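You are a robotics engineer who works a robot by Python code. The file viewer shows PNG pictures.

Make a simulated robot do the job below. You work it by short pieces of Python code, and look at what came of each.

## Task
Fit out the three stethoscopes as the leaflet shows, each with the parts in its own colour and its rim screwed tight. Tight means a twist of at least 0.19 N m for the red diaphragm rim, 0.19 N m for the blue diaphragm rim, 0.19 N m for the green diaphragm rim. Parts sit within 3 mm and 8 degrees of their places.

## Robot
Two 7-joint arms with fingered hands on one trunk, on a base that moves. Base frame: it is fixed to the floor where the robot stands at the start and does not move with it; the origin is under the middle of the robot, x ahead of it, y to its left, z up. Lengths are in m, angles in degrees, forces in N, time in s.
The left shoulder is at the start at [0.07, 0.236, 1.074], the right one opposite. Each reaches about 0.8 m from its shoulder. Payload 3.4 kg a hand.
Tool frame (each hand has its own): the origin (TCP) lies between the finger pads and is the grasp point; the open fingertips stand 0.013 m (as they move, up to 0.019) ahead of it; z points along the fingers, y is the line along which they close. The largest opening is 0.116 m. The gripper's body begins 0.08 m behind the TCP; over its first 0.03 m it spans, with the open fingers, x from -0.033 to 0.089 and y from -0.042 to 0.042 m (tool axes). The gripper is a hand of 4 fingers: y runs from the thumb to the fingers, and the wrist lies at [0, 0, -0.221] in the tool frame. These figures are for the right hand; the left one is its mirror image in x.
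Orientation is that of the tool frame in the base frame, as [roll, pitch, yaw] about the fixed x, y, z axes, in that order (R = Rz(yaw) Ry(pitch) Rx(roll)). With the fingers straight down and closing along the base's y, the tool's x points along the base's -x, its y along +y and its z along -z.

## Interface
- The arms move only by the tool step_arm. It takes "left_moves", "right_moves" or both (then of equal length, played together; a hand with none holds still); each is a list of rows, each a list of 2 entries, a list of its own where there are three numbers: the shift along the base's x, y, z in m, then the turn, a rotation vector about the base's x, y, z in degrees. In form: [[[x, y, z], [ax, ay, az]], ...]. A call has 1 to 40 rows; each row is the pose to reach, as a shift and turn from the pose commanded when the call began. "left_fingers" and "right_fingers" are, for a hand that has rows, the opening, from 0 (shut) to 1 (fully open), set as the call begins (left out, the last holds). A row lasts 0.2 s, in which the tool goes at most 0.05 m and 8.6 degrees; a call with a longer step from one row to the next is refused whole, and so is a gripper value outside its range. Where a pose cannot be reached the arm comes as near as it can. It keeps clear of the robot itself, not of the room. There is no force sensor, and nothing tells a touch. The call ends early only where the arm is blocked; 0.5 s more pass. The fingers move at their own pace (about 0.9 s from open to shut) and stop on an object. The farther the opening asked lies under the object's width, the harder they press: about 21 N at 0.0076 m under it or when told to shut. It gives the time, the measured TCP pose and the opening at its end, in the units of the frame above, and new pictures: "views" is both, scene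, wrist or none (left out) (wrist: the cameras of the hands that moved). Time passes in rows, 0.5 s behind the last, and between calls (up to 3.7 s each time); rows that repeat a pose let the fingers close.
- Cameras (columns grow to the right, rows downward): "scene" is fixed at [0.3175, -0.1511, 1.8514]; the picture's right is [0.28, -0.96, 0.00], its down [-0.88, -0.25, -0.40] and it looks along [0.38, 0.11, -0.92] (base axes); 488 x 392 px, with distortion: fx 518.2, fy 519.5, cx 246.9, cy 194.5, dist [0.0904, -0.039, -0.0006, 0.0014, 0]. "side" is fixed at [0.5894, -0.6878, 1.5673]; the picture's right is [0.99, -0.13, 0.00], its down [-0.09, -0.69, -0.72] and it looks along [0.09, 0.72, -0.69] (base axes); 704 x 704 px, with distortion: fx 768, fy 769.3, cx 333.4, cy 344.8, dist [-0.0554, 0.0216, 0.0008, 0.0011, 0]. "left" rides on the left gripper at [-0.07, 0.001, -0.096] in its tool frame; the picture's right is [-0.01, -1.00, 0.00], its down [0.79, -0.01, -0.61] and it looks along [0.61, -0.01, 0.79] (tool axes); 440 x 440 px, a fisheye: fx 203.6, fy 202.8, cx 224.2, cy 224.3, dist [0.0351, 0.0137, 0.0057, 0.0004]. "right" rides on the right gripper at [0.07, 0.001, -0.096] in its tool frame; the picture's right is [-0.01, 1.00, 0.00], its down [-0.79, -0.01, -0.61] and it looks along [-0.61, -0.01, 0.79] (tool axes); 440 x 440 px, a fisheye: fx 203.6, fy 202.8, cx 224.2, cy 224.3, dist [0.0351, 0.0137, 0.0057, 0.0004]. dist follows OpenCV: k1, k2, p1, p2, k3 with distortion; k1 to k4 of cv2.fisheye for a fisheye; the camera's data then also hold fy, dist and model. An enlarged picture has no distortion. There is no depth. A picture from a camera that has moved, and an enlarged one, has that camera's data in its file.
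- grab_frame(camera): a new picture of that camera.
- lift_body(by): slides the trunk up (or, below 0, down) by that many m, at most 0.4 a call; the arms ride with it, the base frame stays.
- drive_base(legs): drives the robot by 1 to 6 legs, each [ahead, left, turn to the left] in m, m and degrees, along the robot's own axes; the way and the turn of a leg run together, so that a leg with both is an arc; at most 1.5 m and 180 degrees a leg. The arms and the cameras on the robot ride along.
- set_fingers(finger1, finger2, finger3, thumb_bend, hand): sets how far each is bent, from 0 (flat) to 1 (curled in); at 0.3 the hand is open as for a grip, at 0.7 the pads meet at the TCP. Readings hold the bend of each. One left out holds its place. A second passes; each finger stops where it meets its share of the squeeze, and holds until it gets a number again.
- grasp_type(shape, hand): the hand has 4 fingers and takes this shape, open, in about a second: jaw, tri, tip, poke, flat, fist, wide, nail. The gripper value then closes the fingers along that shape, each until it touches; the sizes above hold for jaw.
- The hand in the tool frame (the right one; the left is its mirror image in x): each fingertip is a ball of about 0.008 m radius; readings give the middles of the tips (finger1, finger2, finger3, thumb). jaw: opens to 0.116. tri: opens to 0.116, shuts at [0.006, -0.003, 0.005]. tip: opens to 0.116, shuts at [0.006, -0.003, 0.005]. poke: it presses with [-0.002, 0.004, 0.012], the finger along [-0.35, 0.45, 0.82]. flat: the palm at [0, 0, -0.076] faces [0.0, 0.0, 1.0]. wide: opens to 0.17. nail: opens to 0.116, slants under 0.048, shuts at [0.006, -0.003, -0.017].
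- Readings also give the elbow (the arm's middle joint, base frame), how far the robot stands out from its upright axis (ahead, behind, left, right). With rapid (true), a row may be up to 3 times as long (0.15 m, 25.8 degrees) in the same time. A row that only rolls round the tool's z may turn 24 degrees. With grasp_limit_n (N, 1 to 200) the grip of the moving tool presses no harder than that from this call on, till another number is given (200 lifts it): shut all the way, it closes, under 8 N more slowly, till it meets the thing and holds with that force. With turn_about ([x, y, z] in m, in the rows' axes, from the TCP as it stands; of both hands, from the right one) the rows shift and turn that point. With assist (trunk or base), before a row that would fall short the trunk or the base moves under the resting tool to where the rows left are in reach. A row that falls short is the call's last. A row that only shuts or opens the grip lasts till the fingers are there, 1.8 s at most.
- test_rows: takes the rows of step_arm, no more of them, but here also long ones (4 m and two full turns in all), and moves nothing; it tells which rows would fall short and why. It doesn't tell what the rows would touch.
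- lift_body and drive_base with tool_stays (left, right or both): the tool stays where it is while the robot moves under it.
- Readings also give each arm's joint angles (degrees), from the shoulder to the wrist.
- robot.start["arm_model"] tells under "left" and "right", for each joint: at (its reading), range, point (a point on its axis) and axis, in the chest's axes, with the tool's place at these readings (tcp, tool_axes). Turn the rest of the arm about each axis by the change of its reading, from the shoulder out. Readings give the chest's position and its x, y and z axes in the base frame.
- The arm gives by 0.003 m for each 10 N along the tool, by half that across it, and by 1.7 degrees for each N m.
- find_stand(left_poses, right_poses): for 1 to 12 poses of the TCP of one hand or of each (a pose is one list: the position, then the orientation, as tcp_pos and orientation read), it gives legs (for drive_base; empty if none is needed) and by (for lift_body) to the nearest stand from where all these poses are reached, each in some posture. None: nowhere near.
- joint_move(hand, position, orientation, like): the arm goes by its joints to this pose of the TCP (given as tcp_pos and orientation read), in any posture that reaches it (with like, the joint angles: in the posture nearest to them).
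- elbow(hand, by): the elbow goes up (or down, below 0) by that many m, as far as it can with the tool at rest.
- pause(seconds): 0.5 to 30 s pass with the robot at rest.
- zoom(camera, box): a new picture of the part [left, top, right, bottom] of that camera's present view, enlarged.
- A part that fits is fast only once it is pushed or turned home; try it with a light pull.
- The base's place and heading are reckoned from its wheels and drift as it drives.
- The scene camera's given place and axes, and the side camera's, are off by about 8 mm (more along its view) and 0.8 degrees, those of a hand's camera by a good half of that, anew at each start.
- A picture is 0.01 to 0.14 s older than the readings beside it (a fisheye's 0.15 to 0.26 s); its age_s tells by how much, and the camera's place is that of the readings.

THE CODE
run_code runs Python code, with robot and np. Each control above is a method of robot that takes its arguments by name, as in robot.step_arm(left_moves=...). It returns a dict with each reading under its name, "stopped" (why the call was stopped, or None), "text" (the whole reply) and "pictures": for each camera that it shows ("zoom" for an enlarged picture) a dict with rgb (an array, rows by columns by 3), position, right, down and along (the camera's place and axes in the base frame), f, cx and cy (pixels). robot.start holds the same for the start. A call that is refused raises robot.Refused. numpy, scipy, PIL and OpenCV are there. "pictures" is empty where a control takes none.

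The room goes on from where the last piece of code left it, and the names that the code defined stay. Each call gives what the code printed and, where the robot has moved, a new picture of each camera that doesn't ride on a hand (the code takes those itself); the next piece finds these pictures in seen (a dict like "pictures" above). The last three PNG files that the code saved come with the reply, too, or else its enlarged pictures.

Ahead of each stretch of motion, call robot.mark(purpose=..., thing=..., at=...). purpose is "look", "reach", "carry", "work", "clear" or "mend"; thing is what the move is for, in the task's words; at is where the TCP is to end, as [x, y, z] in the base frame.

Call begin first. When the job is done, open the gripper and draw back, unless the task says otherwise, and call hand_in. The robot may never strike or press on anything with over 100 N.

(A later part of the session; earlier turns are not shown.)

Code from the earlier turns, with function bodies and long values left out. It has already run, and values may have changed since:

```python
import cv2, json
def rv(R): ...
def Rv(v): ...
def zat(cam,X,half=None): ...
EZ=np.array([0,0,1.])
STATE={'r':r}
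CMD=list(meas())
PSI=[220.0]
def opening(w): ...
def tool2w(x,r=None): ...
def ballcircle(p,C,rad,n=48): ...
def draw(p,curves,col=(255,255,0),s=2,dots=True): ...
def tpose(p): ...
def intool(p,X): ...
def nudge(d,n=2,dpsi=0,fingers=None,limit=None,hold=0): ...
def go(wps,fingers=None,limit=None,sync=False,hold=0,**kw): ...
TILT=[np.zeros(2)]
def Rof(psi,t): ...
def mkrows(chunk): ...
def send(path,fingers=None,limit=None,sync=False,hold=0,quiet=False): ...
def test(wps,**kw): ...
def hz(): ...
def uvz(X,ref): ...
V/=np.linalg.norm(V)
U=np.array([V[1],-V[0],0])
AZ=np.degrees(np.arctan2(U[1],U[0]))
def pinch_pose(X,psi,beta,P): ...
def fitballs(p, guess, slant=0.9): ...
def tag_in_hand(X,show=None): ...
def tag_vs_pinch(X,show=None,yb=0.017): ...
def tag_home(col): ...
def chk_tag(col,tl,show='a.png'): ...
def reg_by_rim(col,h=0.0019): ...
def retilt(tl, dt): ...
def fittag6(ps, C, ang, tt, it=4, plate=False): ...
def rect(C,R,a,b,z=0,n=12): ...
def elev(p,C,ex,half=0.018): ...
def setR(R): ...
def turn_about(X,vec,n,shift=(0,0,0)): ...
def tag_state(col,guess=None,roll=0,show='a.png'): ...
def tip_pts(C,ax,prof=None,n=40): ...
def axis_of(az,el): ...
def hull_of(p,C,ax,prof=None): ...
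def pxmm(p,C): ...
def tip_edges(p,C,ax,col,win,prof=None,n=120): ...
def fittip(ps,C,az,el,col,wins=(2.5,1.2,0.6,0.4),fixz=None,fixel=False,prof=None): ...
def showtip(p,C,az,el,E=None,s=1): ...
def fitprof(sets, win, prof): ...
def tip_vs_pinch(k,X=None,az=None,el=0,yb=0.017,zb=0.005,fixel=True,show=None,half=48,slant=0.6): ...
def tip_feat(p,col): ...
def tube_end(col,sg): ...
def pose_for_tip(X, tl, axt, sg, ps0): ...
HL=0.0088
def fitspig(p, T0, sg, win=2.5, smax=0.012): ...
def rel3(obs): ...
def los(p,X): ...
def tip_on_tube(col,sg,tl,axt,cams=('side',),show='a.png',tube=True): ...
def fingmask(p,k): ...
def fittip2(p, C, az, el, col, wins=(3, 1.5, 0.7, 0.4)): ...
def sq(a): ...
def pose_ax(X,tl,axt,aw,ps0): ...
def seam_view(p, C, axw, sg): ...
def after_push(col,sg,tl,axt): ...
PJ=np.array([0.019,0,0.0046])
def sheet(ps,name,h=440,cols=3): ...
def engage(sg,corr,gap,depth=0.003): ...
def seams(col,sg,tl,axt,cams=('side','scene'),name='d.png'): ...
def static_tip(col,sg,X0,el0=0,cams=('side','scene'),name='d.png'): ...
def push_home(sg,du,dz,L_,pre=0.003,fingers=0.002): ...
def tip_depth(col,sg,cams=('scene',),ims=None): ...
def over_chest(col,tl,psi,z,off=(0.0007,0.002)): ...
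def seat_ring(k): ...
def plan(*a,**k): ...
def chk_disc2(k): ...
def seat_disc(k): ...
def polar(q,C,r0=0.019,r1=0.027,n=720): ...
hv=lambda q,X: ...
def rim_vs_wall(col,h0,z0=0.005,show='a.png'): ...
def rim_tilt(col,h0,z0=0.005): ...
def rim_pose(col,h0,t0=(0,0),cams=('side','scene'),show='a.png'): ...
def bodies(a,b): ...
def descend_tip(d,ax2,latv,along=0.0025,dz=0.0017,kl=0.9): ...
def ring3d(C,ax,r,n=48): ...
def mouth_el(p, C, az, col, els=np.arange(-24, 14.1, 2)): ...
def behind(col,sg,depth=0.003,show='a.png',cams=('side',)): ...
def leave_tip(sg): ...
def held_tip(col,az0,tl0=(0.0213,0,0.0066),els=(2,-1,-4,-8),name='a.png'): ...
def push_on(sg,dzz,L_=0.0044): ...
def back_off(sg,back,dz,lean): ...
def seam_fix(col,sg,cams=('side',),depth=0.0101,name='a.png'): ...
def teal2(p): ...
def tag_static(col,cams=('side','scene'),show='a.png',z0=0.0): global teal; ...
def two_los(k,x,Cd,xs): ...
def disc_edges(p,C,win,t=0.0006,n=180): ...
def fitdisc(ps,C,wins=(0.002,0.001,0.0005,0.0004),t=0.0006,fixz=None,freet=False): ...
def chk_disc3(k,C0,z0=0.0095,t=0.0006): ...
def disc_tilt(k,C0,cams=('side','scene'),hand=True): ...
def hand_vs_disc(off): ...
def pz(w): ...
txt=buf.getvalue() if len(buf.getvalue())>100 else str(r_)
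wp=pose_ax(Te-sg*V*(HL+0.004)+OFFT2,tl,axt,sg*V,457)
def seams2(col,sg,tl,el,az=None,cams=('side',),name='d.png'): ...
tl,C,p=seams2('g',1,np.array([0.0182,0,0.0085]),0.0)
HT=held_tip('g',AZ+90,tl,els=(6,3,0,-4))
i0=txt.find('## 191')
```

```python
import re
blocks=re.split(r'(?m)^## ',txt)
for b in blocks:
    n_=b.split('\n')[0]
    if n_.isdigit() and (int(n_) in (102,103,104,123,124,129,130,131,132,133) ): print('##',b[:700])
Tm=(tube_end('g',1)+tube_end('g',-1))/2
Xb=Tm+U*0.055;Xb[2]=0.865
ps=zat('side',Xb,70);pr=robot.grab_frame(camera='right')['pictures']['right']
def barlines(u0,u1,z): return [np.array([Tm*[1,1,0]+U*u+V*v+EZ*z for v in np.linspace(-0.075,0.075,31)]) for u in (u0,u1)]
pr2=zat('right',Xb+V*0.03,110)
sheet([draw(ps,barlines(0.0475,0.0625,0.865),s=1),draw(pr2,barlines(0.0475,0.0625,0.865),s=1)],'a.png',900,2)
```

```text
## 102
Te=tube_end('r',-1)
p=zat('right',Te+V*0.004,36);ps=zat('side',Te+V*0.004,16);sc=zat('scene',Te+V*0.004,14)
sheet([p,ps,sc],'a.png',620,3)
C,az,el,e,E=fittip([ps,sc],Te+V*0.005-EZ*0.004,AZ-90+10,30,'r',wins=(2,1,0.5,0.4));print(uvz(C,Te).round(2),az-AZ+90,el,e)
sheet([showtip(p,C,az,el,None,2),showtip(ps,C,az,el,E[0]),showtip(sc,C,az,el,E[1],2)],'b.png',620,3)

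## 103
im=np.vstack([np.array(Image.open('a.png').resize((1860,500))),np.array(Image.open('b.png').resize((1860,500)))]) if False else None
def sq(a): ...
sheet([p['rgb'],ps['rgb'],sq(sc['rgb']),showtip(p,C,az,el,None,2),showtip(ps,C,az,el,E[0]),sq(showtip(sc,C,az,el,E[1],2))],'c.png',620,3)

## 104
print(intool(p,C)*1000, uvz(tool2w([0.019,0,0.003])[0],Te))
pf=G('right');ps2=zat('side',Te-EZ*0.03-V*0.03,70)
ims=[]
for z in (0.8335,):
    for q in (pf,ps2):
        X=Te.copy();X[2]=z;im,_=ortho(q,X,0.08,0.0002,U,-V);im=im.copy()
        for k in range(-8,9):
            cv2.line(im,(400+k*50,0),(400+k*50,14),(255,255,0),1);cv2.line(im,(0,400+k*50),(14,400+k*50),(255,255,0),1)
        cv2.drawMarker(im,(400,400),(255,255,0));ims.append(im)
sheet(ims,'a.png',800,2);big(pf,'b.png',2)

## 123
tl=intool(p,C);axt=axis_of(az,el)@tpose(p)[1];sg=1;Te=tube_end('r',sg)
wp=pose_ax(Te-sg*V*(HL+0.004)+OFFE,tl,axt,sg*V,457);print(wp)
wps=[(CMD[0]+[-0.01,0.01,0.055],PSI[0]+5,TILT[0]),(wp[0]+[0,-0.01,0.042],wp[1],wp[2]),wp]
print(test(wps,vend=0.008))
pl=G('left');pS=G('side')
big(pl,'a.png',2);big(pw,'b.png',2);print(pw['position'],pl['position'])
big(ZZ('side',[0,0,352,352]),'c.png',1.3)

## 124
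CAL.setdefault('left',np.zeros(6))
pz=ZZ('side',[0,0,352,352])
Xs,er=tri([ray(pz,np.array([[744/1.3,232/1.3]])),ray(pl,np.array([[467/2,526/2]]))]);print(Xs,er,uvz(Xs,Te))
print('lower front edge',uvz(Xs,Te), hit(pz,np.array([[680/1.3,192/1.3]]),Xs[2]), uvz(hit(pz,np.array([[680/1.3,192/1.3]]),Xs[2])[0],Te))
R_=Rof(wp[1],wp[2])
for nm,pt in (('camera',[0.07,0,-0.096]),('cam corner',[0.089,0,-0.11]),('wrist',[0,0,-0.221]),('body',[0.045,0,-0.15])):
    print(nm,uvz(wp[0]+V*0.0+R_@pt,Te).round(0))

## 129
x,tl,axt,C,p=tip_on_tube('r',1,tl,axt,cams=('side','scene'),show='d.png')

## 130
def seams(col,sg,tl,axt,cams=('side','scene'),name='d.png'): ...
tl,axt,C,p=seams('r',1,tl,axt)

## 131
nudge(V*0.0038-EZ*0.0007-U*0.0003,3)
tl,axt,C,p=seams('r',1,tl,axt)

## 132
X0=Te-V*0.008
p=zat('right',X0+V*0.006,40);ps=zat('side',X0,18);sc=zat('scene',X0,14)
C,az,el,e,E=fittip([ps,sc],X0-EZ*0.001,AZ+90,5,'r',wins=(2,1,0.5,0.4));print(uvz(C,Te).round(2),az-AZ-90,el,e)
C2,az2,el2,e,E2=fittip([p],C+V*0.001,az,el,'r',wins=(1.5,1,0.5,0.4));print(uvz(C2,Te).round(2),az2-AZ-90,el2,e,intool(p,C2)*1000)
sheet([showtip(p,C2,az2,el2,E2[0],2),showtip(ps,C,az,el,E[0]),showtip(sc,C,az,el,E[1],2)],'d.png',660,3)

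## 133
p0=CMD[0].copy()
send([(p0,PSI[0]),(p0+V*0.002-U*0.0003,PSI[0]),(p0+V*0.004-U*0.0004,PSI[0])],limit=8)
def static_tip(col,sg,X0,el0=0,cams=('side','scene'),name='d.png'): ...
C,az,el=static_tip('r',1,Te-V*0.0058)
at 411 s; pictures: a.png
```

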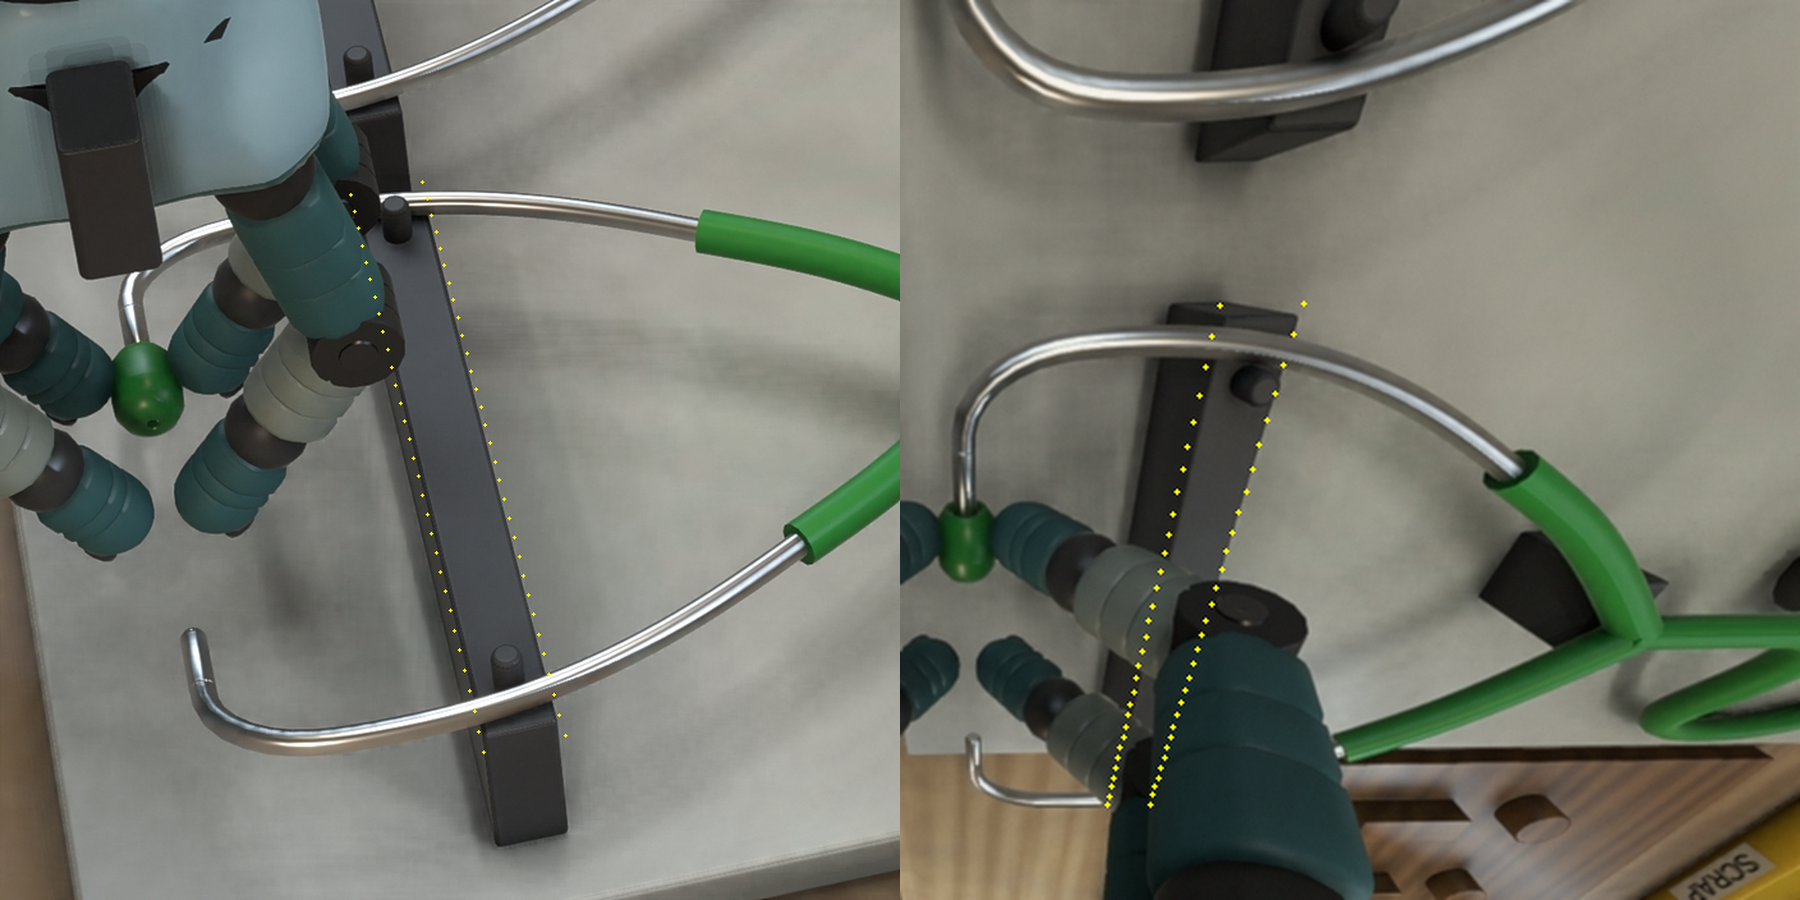

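```python
P_TUBE=CMD[0].copy()
p0=CMD[0].copy();A_=p0-V*0.0045+EZ*0.0005
D_=A_+U*0.0542+EZ*0.0055
robot.mark(purpose="mend",thing="first green ear tip",at=[float(v) for v in D_])
T_=TILT[0].copy()
path=[(p0-V*0.0025,PSI[0],T_)]+plan([(A_+U*0.010+EZ*0.012,PSI[0],T_),(A_+U*0.0542+EZ*0.013,PSI[0],T_),(D_,PSI[0],T_)],p0-V*0.0025,PSI[0],blend=0.008,acc=0.007,vend=0.005)
print([uvz(q_[0],p0).round(1).tolist() for q_ in path])
send(path,limit=1.5)
HT=held_tip('g',AZ+90,(0.0155,0,0.0085),els=(6,3,0,-4),name='b.png')
X=tool2w(HT[3][0])[0];ps=zat('side',X,26);Cq,_,_,e,E=fittip2(ps,X,AZ+90,3,'g');print(uvz(X,Tm).round(2),uvz(Cq,Tm).round(2),e)
sheet([draw(ps,barlines(0.0465,0.0615,0.8655),s=1),draw(zat('right',X,60),barlines(0.0465,0.0615,0.8655),s=1)],'a.png',880,2)
```

```text
[[-0.0, -2.5, 0.0], [4.0, -3.3, 5.0], [14.1, -4.4, 12.2], [32.3, -4.5, 13.0], [46.0, -4.5, 13.3], [54.1, -4.5, 10.6], [54.2, -4.5, 6.5], [54.2, -4.5, 6.0]]
t 412.8 tcp [ 0.5595 -0.0352  0.8818] err mm [-1.9 -2.9 -1. ] rot [-0.04 -0.   -0.45] w 0.01 q [  19.   78.  -77.  123. -141.   54.  -85.] elb [ 0.59 -0.27  1.3 ]
6 [14.51 -3.14  8.71] 108.6 0.098
3 [17.59 -3.11  1.28] 114.7 0.107
0 [15.39 -4.54  7.27] 84.1 0.111
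-4 [12.67 -3.2  11.81] 114.7 0.098
[[ 18.6  12.3   4.6]
 [-19.1  11.7   4.4]
 [-19.3 -13.3   4.2]
 [ 18.8 -12.9   4.2]]
[49.91 26.27 12.76] [50.81 27.03 13.58] 0.12658575831033844
at 413 s; pictures: scene, side, b.png, a.png
```

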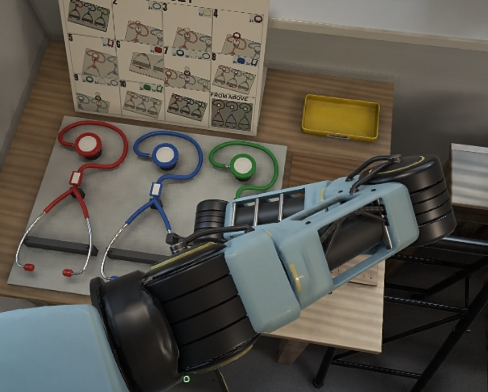

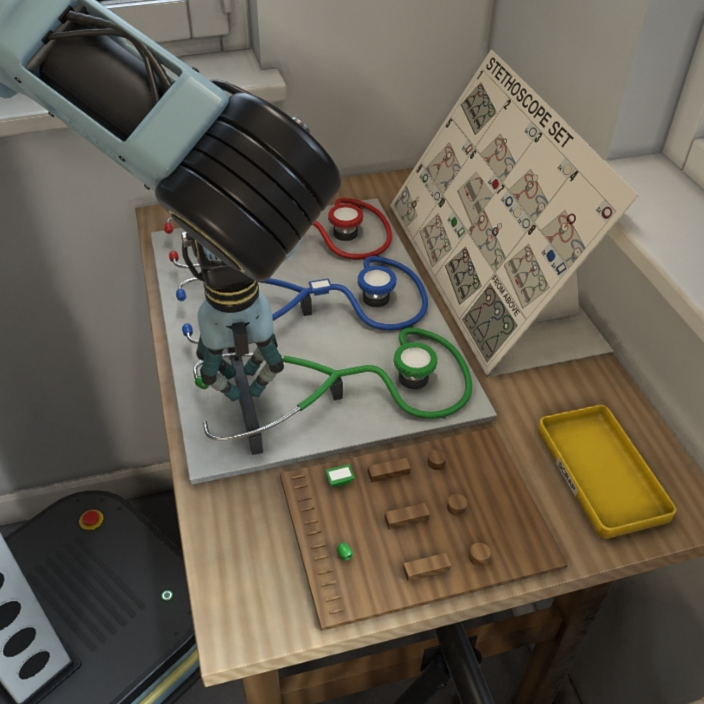

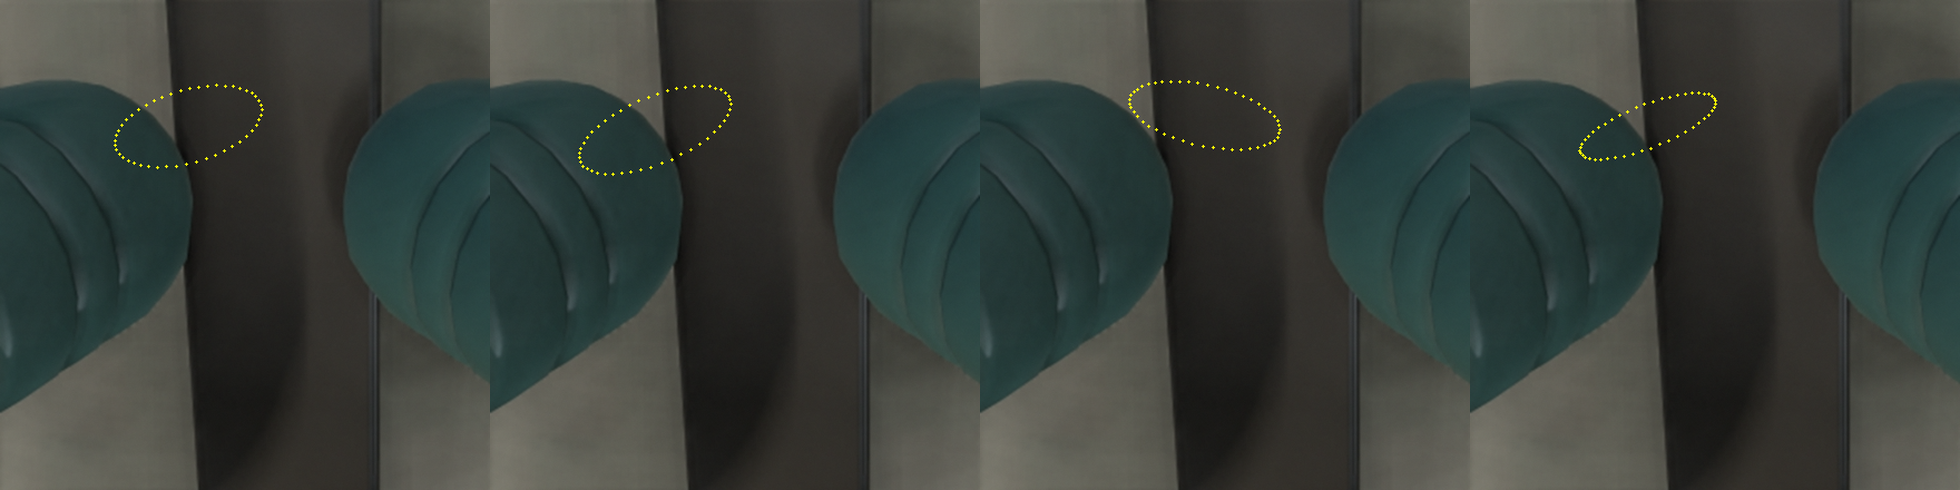

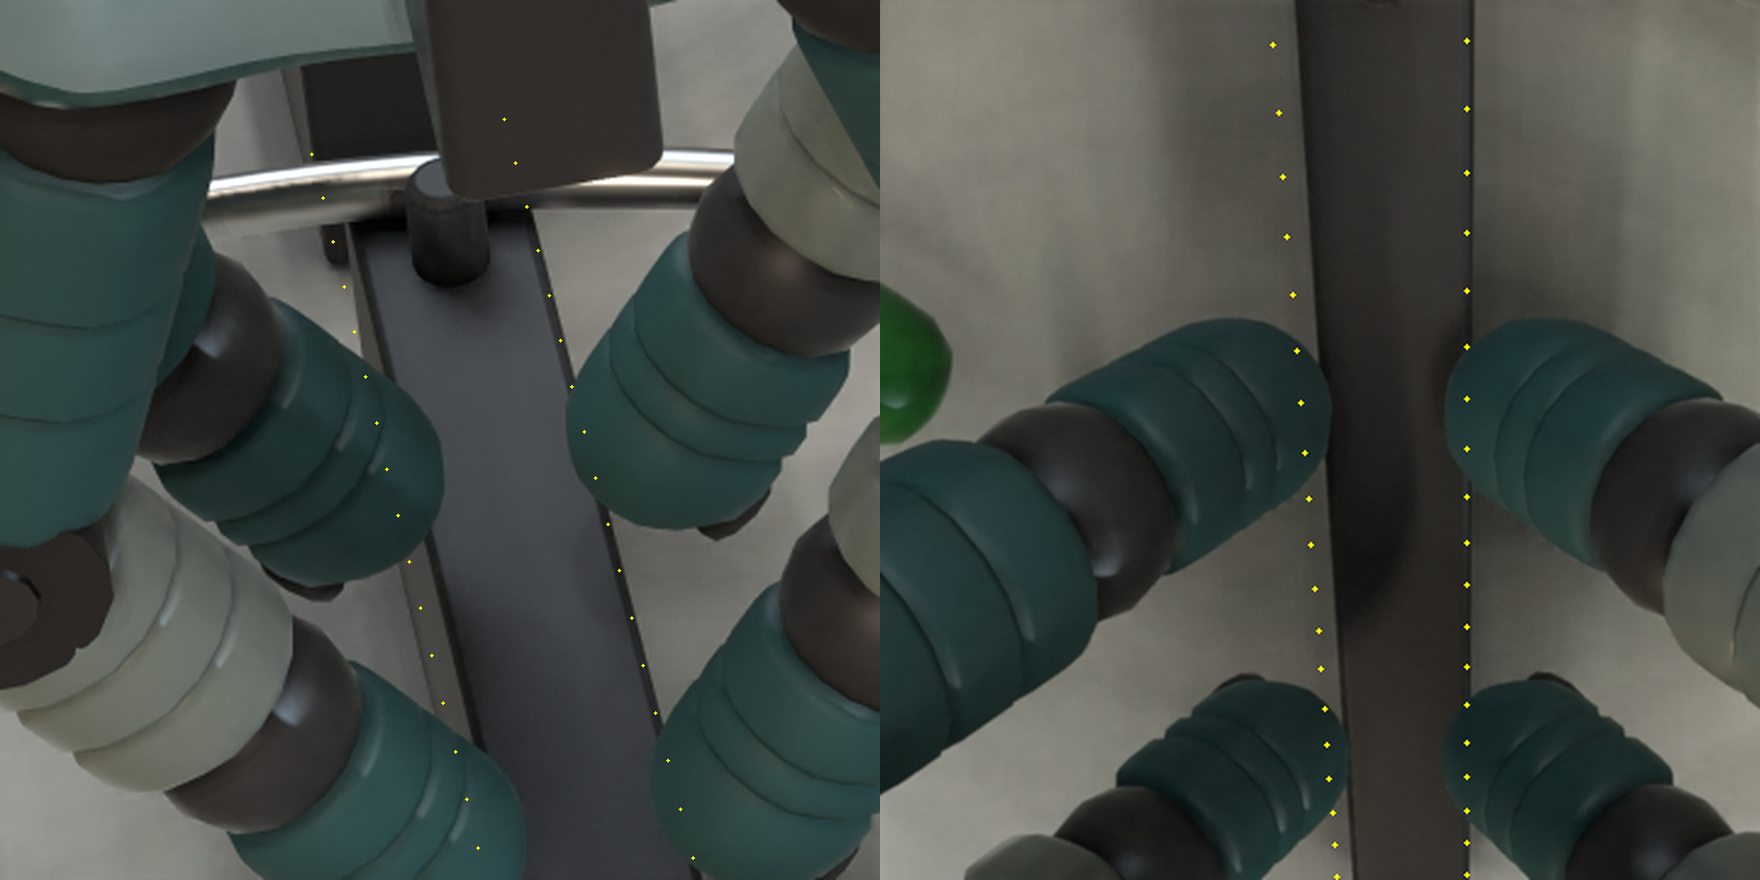

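```python
Te=tube_end('g',1)
ps=zat('side',Te-EZ*0.015,40);pr=zat('right',Te-EZ*0.015,90);sc=zat('scene',Te-EZ*0.015,36)
sheet([ps,pr,sc],'a.png',660,3)
```

```text
at 413 s; pictures: a.png
```

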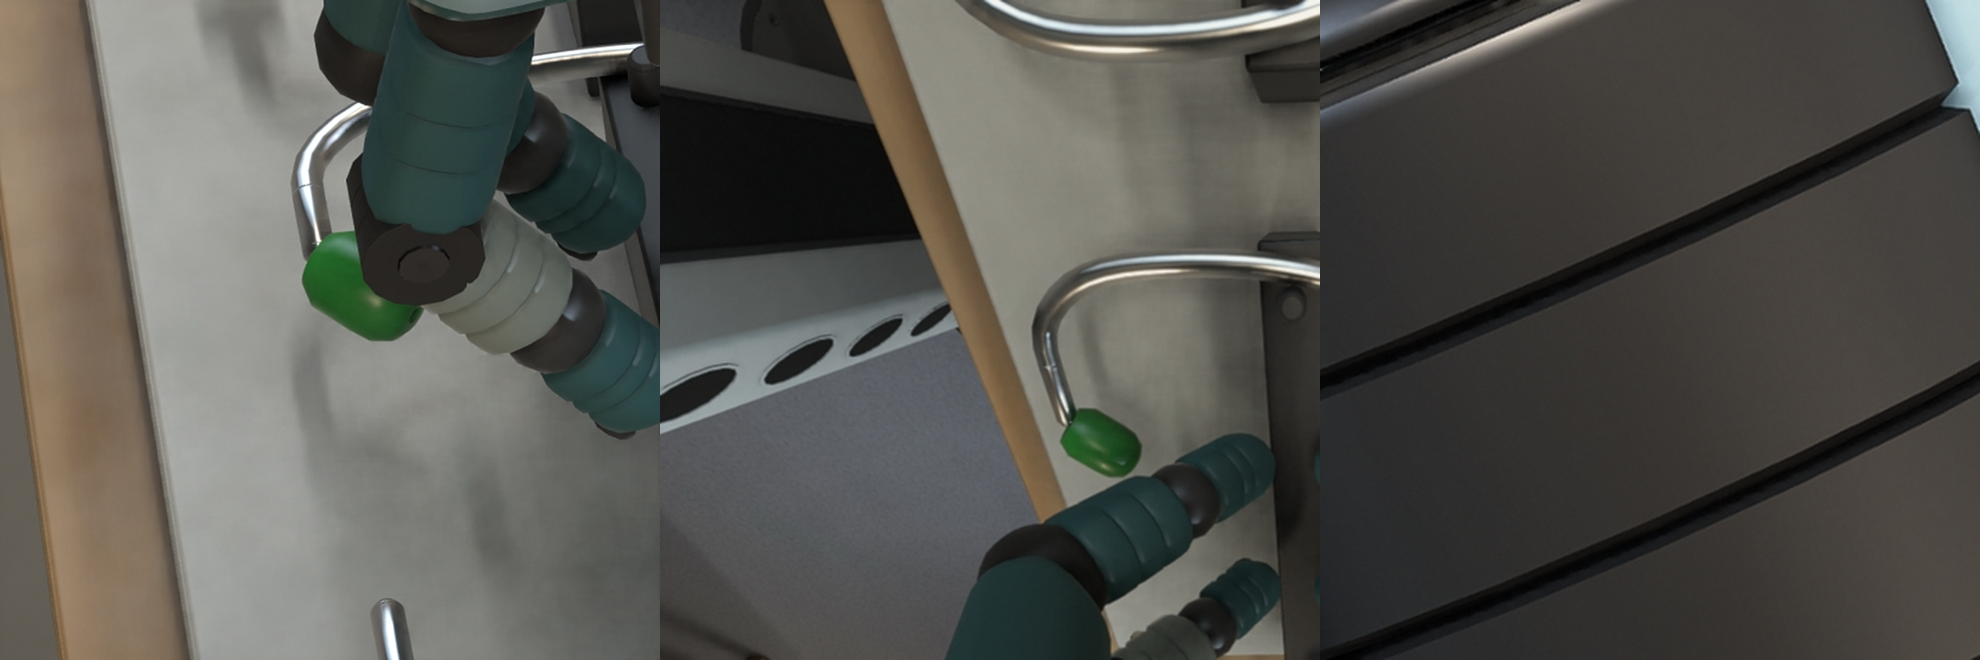

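```python
X0=Te-V*0.005+U*0.005
ps=zat('side',X0,16);pr=zat('right',X0,22)
best=[]
for yaw0,el0 in ((45,0),(40,20),(50,-15),(55,10)):
    ax_=axis_of(AZ+90+yaw0,el0)
    C,az,el,e,E=fittip([ps,pr],Te+V*0.0005-ax_*HL,AZ+90+yaw0,el0,'g',wins=(2.5,1.5,0.8,0.4));ax_=axis_of(az,el)
    print(uvz(C,Te).round(2),'yaw %.1f el %.1f res %.3f'%(az-AZ-90,el,e),'mouth',uvz(C+ax_*HL,Te).round(2));best.append((e,C,az,el,E))
e,C,az,el,E=min(best,key=lambda b:b[0]);ax_=axis_of(az,el)
ims=[]
for q,E_ in zip((ps,pr),E):
    ims.append(showtip(q,C,az,el,E_,1 if q is ps else 2));ims.append(draw(q,[ring3d(C+ax_*HL,ax_,0.00464),ring3d(C-ax_*HL,ax_,0.0013,12),np.array([Te+V*s for s in np.linspace(0,0.013,14)])],s=1))
sheet(ims,'a.png',700,2)
```

```text
[ 6.37 -5.13 -2.62] yaw 46.8 el 10.3 res 0.075 mouth [ 0.05  0.8  -1.05]
[ 6.37 -5.13 -2.62] yaw 46.9 el 10.3 res 0.076 mouth [ 0.05  0.79 -1.05]
[ 6.38 -5.14 -2.62] yaw 46.9 el 10.1 res 0.066 mouth [ 0.06  0.78 -1.08]
[ 6.37 -5.13 -2.62] yaw 46.9 el 10.3 res 0.076 mouth [ 0.05  0.79 -1.05]
at 413 s; pictures: a.png
```

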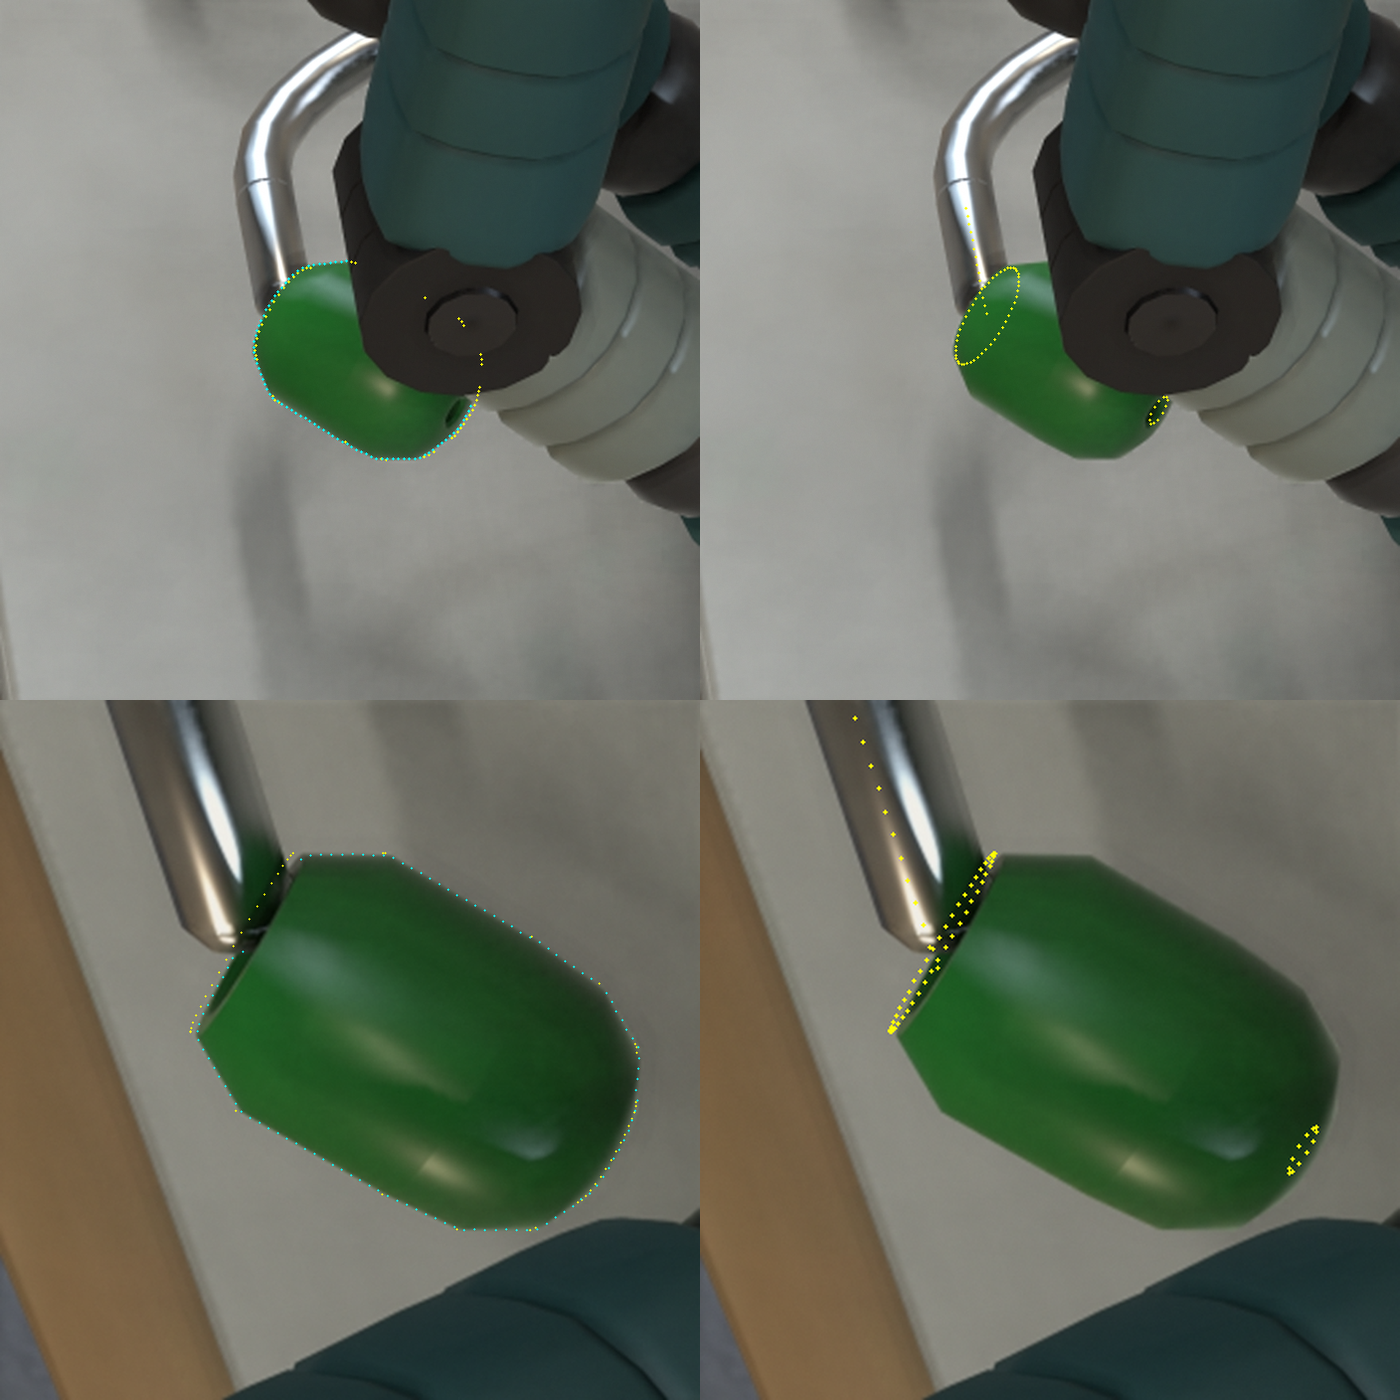

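```python
CH,AZH,ELH=C.copy(),az,el;axh=axis_of(AZH,ELH)
OFFR=np.array([0.0015,0.0028,0.0012])
wg=pinch_pose(CH-axh*0.0025+EZ*0.0005+OFFR,499.0,-18,PJ);R_=Rof(wg[1],wg[2])
for sy in (1,-1):
    for sx in (1,-1): print(sx,sy,uvz(wg[0]-OFFR+R_@[0.019*sx,0.0195*sy,0.0046],Te).round(1))
wps=[(CMD[0]+EZ*0.015-U*0.006,PSI[0]+4,TILT[0]),(wg[0]+EZ*0.020,wg[1],wg[2]),wg]
robot.mark(purpose="mend",thing="first green ear tip",at=[float(v) for v in wg[0]])
if test(wps,vend=0.006,blend=0.012,acc=0.012):
    go(wps,fingers=opening(0.023),limit=5,vend=0.006,blend=0.012,acc=0.012)
    p=zat('right',CH,60)
    d,C2,az2,el2,p=tip_vs_pinch('g1',X=CH,az=AZH,el=ELH,yb=0.0195,half=60)
    lh=np.cross(EZ,axis_of(AZH,0));print('along %.2f lateral %.2f dz %.2f'%(d@axh*1000,d@lh*1000,d[2]*1000))
    sheet([showtip(p,C2,az2,el2,None,2),zat('side',CH,30)],'a.png',880,2)
```

```text
1 1 [22.8  6.1 -2.6]
-1 1 [ 46.8 -20.9   9.2]
1 -1 [ -6.4 -19.8  -2.6]
-1 -1 [ 17.6 -46.8   9.2]
12 every row is in reach
t 415.6 tcp [ 0.5262 -0.0309  0.876 ] err mm [-0.5 -2.2 -0.8] rot [ 0.29 -0.25 -0.28] w 0.0234 q [  23.   62.  -89.  124. -161.   82. -109.] elb [ 0.59 -0.23  1.24]
balls [[19.0, 19.1, 4.4], [19.0, -19.6, 4.6]] tip [ 0.511  -0.0211  0.8638] az 143.3 el 10.1 | tip-pinch world [-2.14 -1.18 -2.  ] tool [ 1.4  -2.31  1.64] axis(tool) [ -4.5 -26.8] res 0.046
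along 0.68 lateral 2.21 dz -2.00
at 416 s; pictures: scene, side, a.png
```

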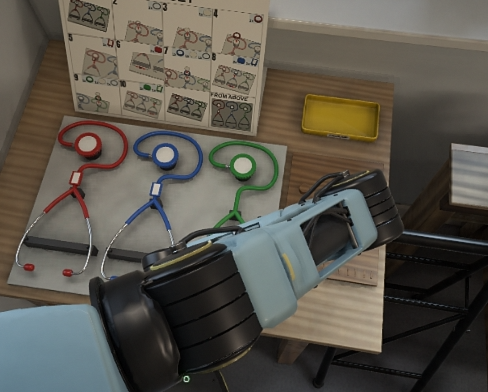

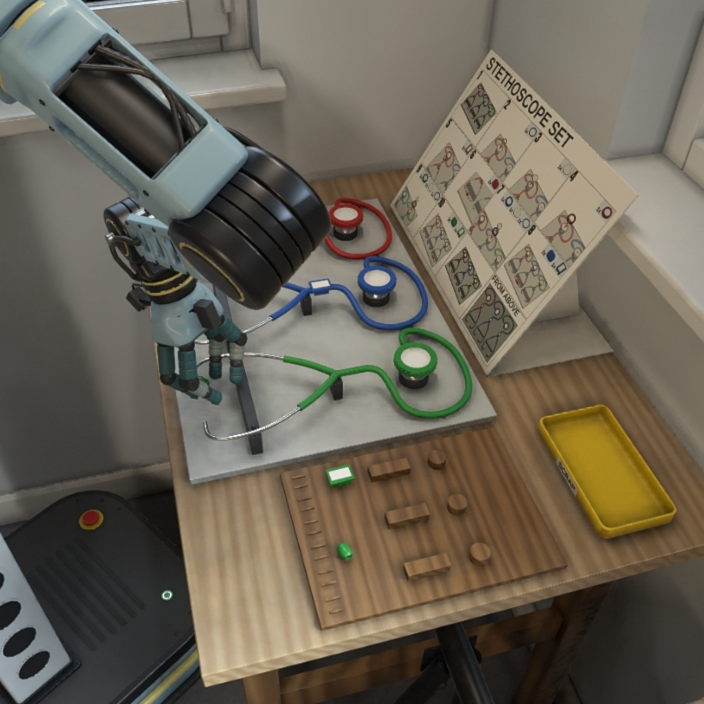

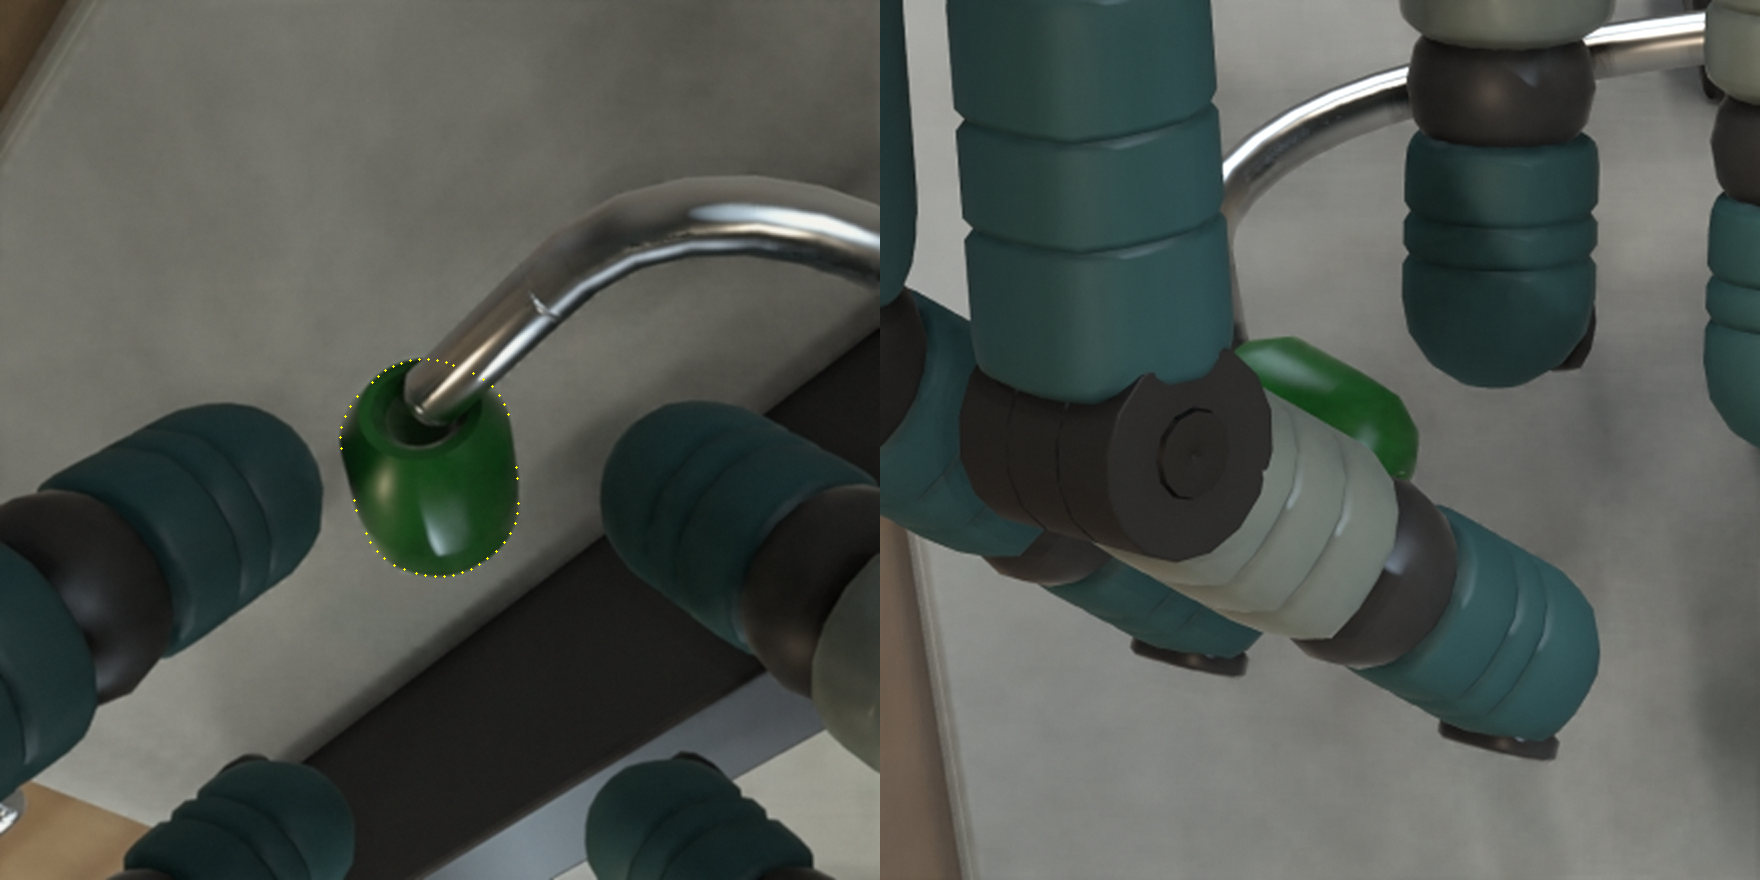

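```python
d,C2,az2,el2,p=tip_vs_pinch('g1',X=CH,az=AZH,el=ELH,yb=0.0195,half=50)
print('along %.2f lateral %.2f dz %.2f'%(d@axh*1000,d@lh*1000,d[2]*1000),'fit - earlier fit',uvz(C2,CH).round(2))
t_,R_=tpose(p);Bc=fitballs(p,[[0.019,0.0195,0.0046],[0.019,-0.0195,0.0046]],0.6)
print('tip(two cams) - pinch(reading)',(lambda d:(round(d@axh*1000,2),round(d@lh*1000,2),round(d[2]*1000,2)))(CH-(t_+R_@PJ)))
ps=zat('side',CH,30)
sheet([draw(p,[ballcircle(p,t_+R_@b,0.0078,40)[0] for b in Bc]+[ring3d(C2+axis_of(az2,el2)*HL,axis_of(az2,el2),0.00464)],s=1),draw(ps,[ballcircle(ps,t_+R_@b,0.0078,40)[0] for b in list(Bc)+[np.array([-0.019,-0.0195,0.0046])]]+[ring3d(CH+axh*0.0057,axh,0.00678),ring3d(CH-axh*0.0048,axh,0.00679)],s=1)],'a.png',880,2)
```

```text
balls [[19.0, 19.1, 4.4], [19.0, -19.6, 4.6]] tip [ 0.5109 -0.021   0.864 ] az 143.2 el 10.1 | tip-pinch world [-2.28 -1.06 -1.79] tool [ 1.51 -2.31  1.39] axis(tool) [ -4.5 -26.8] res 0.038
along 0.90 lateral 2.19 dz -1.79 fit - earlier fit [-0.01 -1.8  -1.34]
tip(two cams) - pinch(reading) (np.float64(2.38), np.float64(1.08), np.float64(-0.4))
at 416 s; pictures: a.png
```

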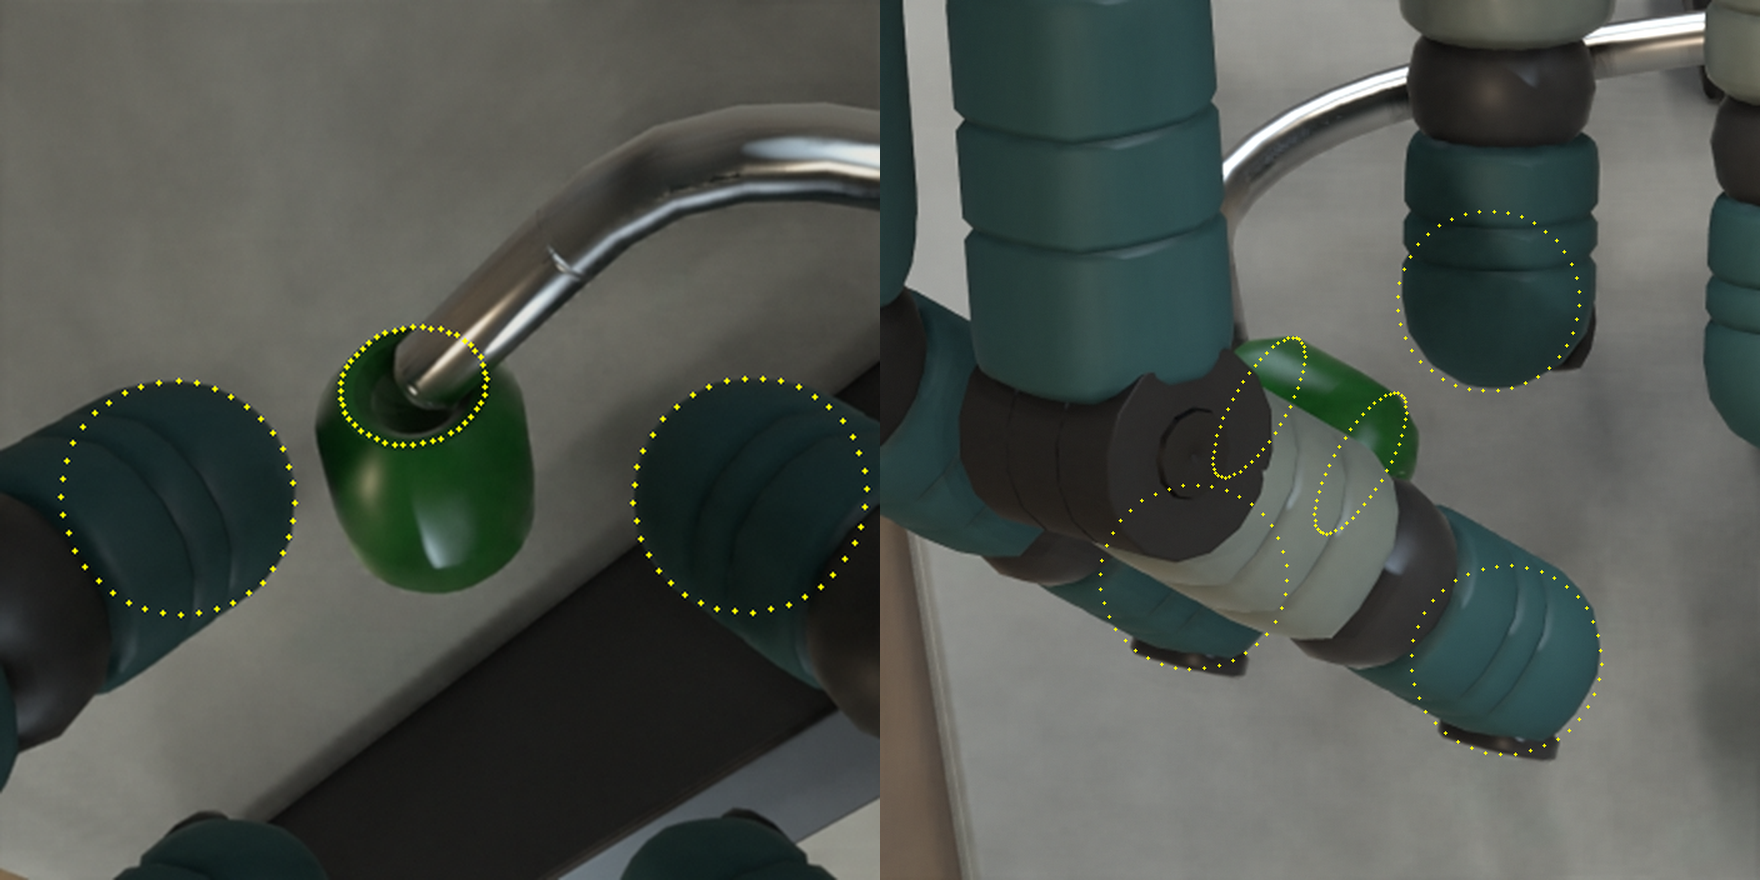

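```python
robot.mark(purpose="mend",thing="first green ear tip",at=[float(v) for v in P_TUBE-V*0.006-EZ*0.003])
nudge(lh*0.0022-axh*0.0004-EZ*0.0010,1,fingers=opening(0.009),limit=4,hold=1)
print(np.array(STATE['r']['right_fingertips'])*1000)
d,C2,az2,el2,p=tip_vs_pinch('g1',X=C2,az=AZH,el=ELH,yb=0.0145,half=40,show='a.png')
print('along %.2f lateral %.2f dz %.2f'%(d@axh*1000,d@lh*1000,d[2]*1000))
R_T=Rof(wp[1],wp[2]);M1=P_TUBE+R_T@np.array([0.0244,0.00015,0.0078])
M0=CMD[0]+CMD[1]@PJ+axh*0.0111;print('M1-M0',uvz(M1,M0).round(2))
```

```text
t 416.5 tcp [ 0.5242 -0.0323  0.8748] err mm [-1.6 -1.5 -1. ] rot [ 0.35 -0.18 -0.38] w 0.0123 q [  22.   62.  -89.  124. -161.   82. -108.] elb [ 0.59 -0.23  1.24]
[[ 19.   12.4   3.6]
 [-19.1  10.7   2.3]
 [-18.6  -9.7   2.9]
 [ 19.  -14.    4.1]]
balls [[19.0, 12.3, 4.0], [19.0, -14.2, 4.3]] tip [ 0.5099 -0.0209  0.8654] az 137.8 el 10.1 | tip-pinch world [-0.83  0.86  0.62] tool [ 0.94  0.1  -0.96] axis(tool) [  0.9 -26.9] res 0.032
along 1.27 lateral -0.21 dz 0.62
M1-M0 [0.29 2.99 1.83]
at 417 s; pictures: scene, side, a.png
```

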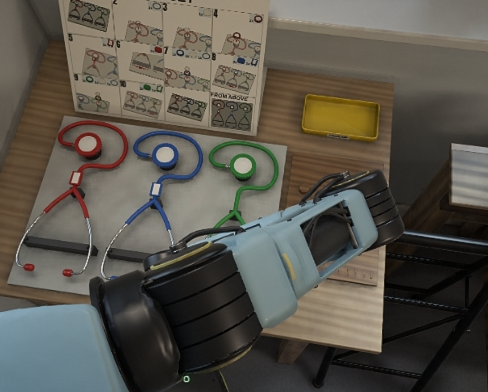

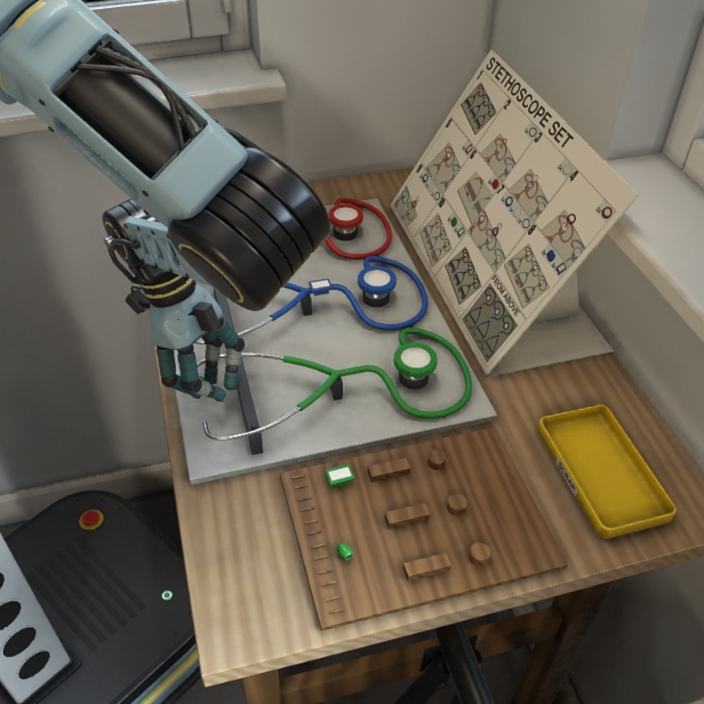

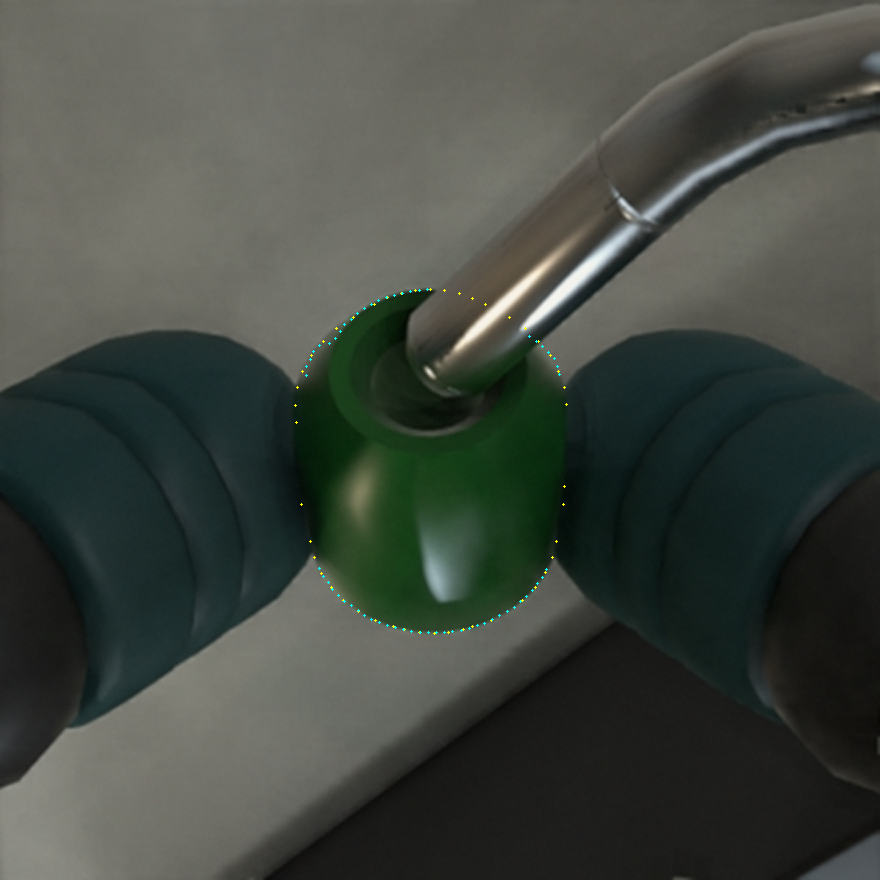

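```python
tl=intool(p,C2);axt=axis_of(az2,el2)@tpose(p)[1];S_t=tl+axt*HL;print(tl*1000,axt)
M0=CMD[0]+CMD[1]@S_t;print('M1-M0',uvz(M1,M0).round(2))
Mend=M0+U*0.0000+V*0.0020+EZ*0.0010
axt_e=np.array([np.cos(np.radians(23)),axt[1],-np.sin(np.radians(23))])
we=pose_ax(Mend,tl+axt_e/np.linalg.norm(axt_e)*HL,axt_e,V,457);print(we)
R0=CMD[1].copy();R1=Rof(we[1],we[2]);vec=rv(R1@R0.T);print(vec)
path=[]
for f in (0.08,0.22,0.39,0.56,0.73,0.88,0.98,1.0):
    Rf=Rv(vec*f)@R0;ps_,t_=setR(Rf);ps_+=360*round((PSI[0]-ps_)/360);a_=axt*(1-f)+axt_e*f;a_/=np.linalg.norm(a_)
    path.append((M0+(Mend-M0)*f-Rf@(tl+a_*HL),ps_,t_))
tx=robot.test_rows(right_moves=mkrows(path))['text'];print(tx[:300])
if tx.startswith('every row'):
    send(path)
    print(np.array(STATE['r']['right_fingertips'])*1000)
    tl,C,p=seams2('g',1,tl,0.0,cams=('side',))
    HT=held_tip('g',AZ+90,tl,els=(6,3,0,-4))
```

```text
[19.9445 -0.8394  3.1758] [ 0.8832  0.0151 -0.4687]
M1-M0 [-0.52  3.45  1.18]
(array([ 0.5093, -0.0374,  0.8798]), np.float64(458.20844677903483), array([-22.7644,  -3.2838]))
[ -4.4838  -2.4451 -40.7652]
every row is in reach
right fingertips at the last pose, as now bent (base frame): [[0.518, -0.022, 0.867], [0.521, -0.056, 0.883], [0.502, -0.059, 0.883], [0.493, -0.025, 0.867]]
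t 418.5 tcp [ 0.5087 -0.0388  0.8793] err mm [-0.6 -1.4 -0.5] rot [ 0.07 -0.46  0.09] w 0.0112 q [  19.   57.  -79.  119. -145.   91.  -78.] elb [ 0.58 -0.22  1.22]
[[ 19.4  11.    4.8]
 [-19.3   9.1   2.9]
 [-19.8  -8.    3.2]
 [ 19.  -14.    4.1]]
tool [18.72 -1.64  4.79] yaw 7.6 res 0.082 [  1.37 -10.03  -1.92]
   side [ 0.8  -7.48  0.54] res 0.071 n 60
right seen along = along -0.91*dz ; seen u = u -0.06*dz
side seen along = along +0.96*dz ; seen u = u +0.01*dz
6 [19.82 -1.6   2.74] 106.7 0.068
3 [19.27 -1.64  3.8 ] 106.4 0.098
0 [17.76 -1.72  6.51] 104.8 0.113
-4 [16.83 -1.73  8.25] 103.3 0.098
[[ 19.4  11.    4.8]
 [-19.3   9.1   2.9]
 [-19.8  -8.    3.2]
 [ 19.  -14.    4.1]]
at 418 s; pictures: scene, side, d.png, a.png
```

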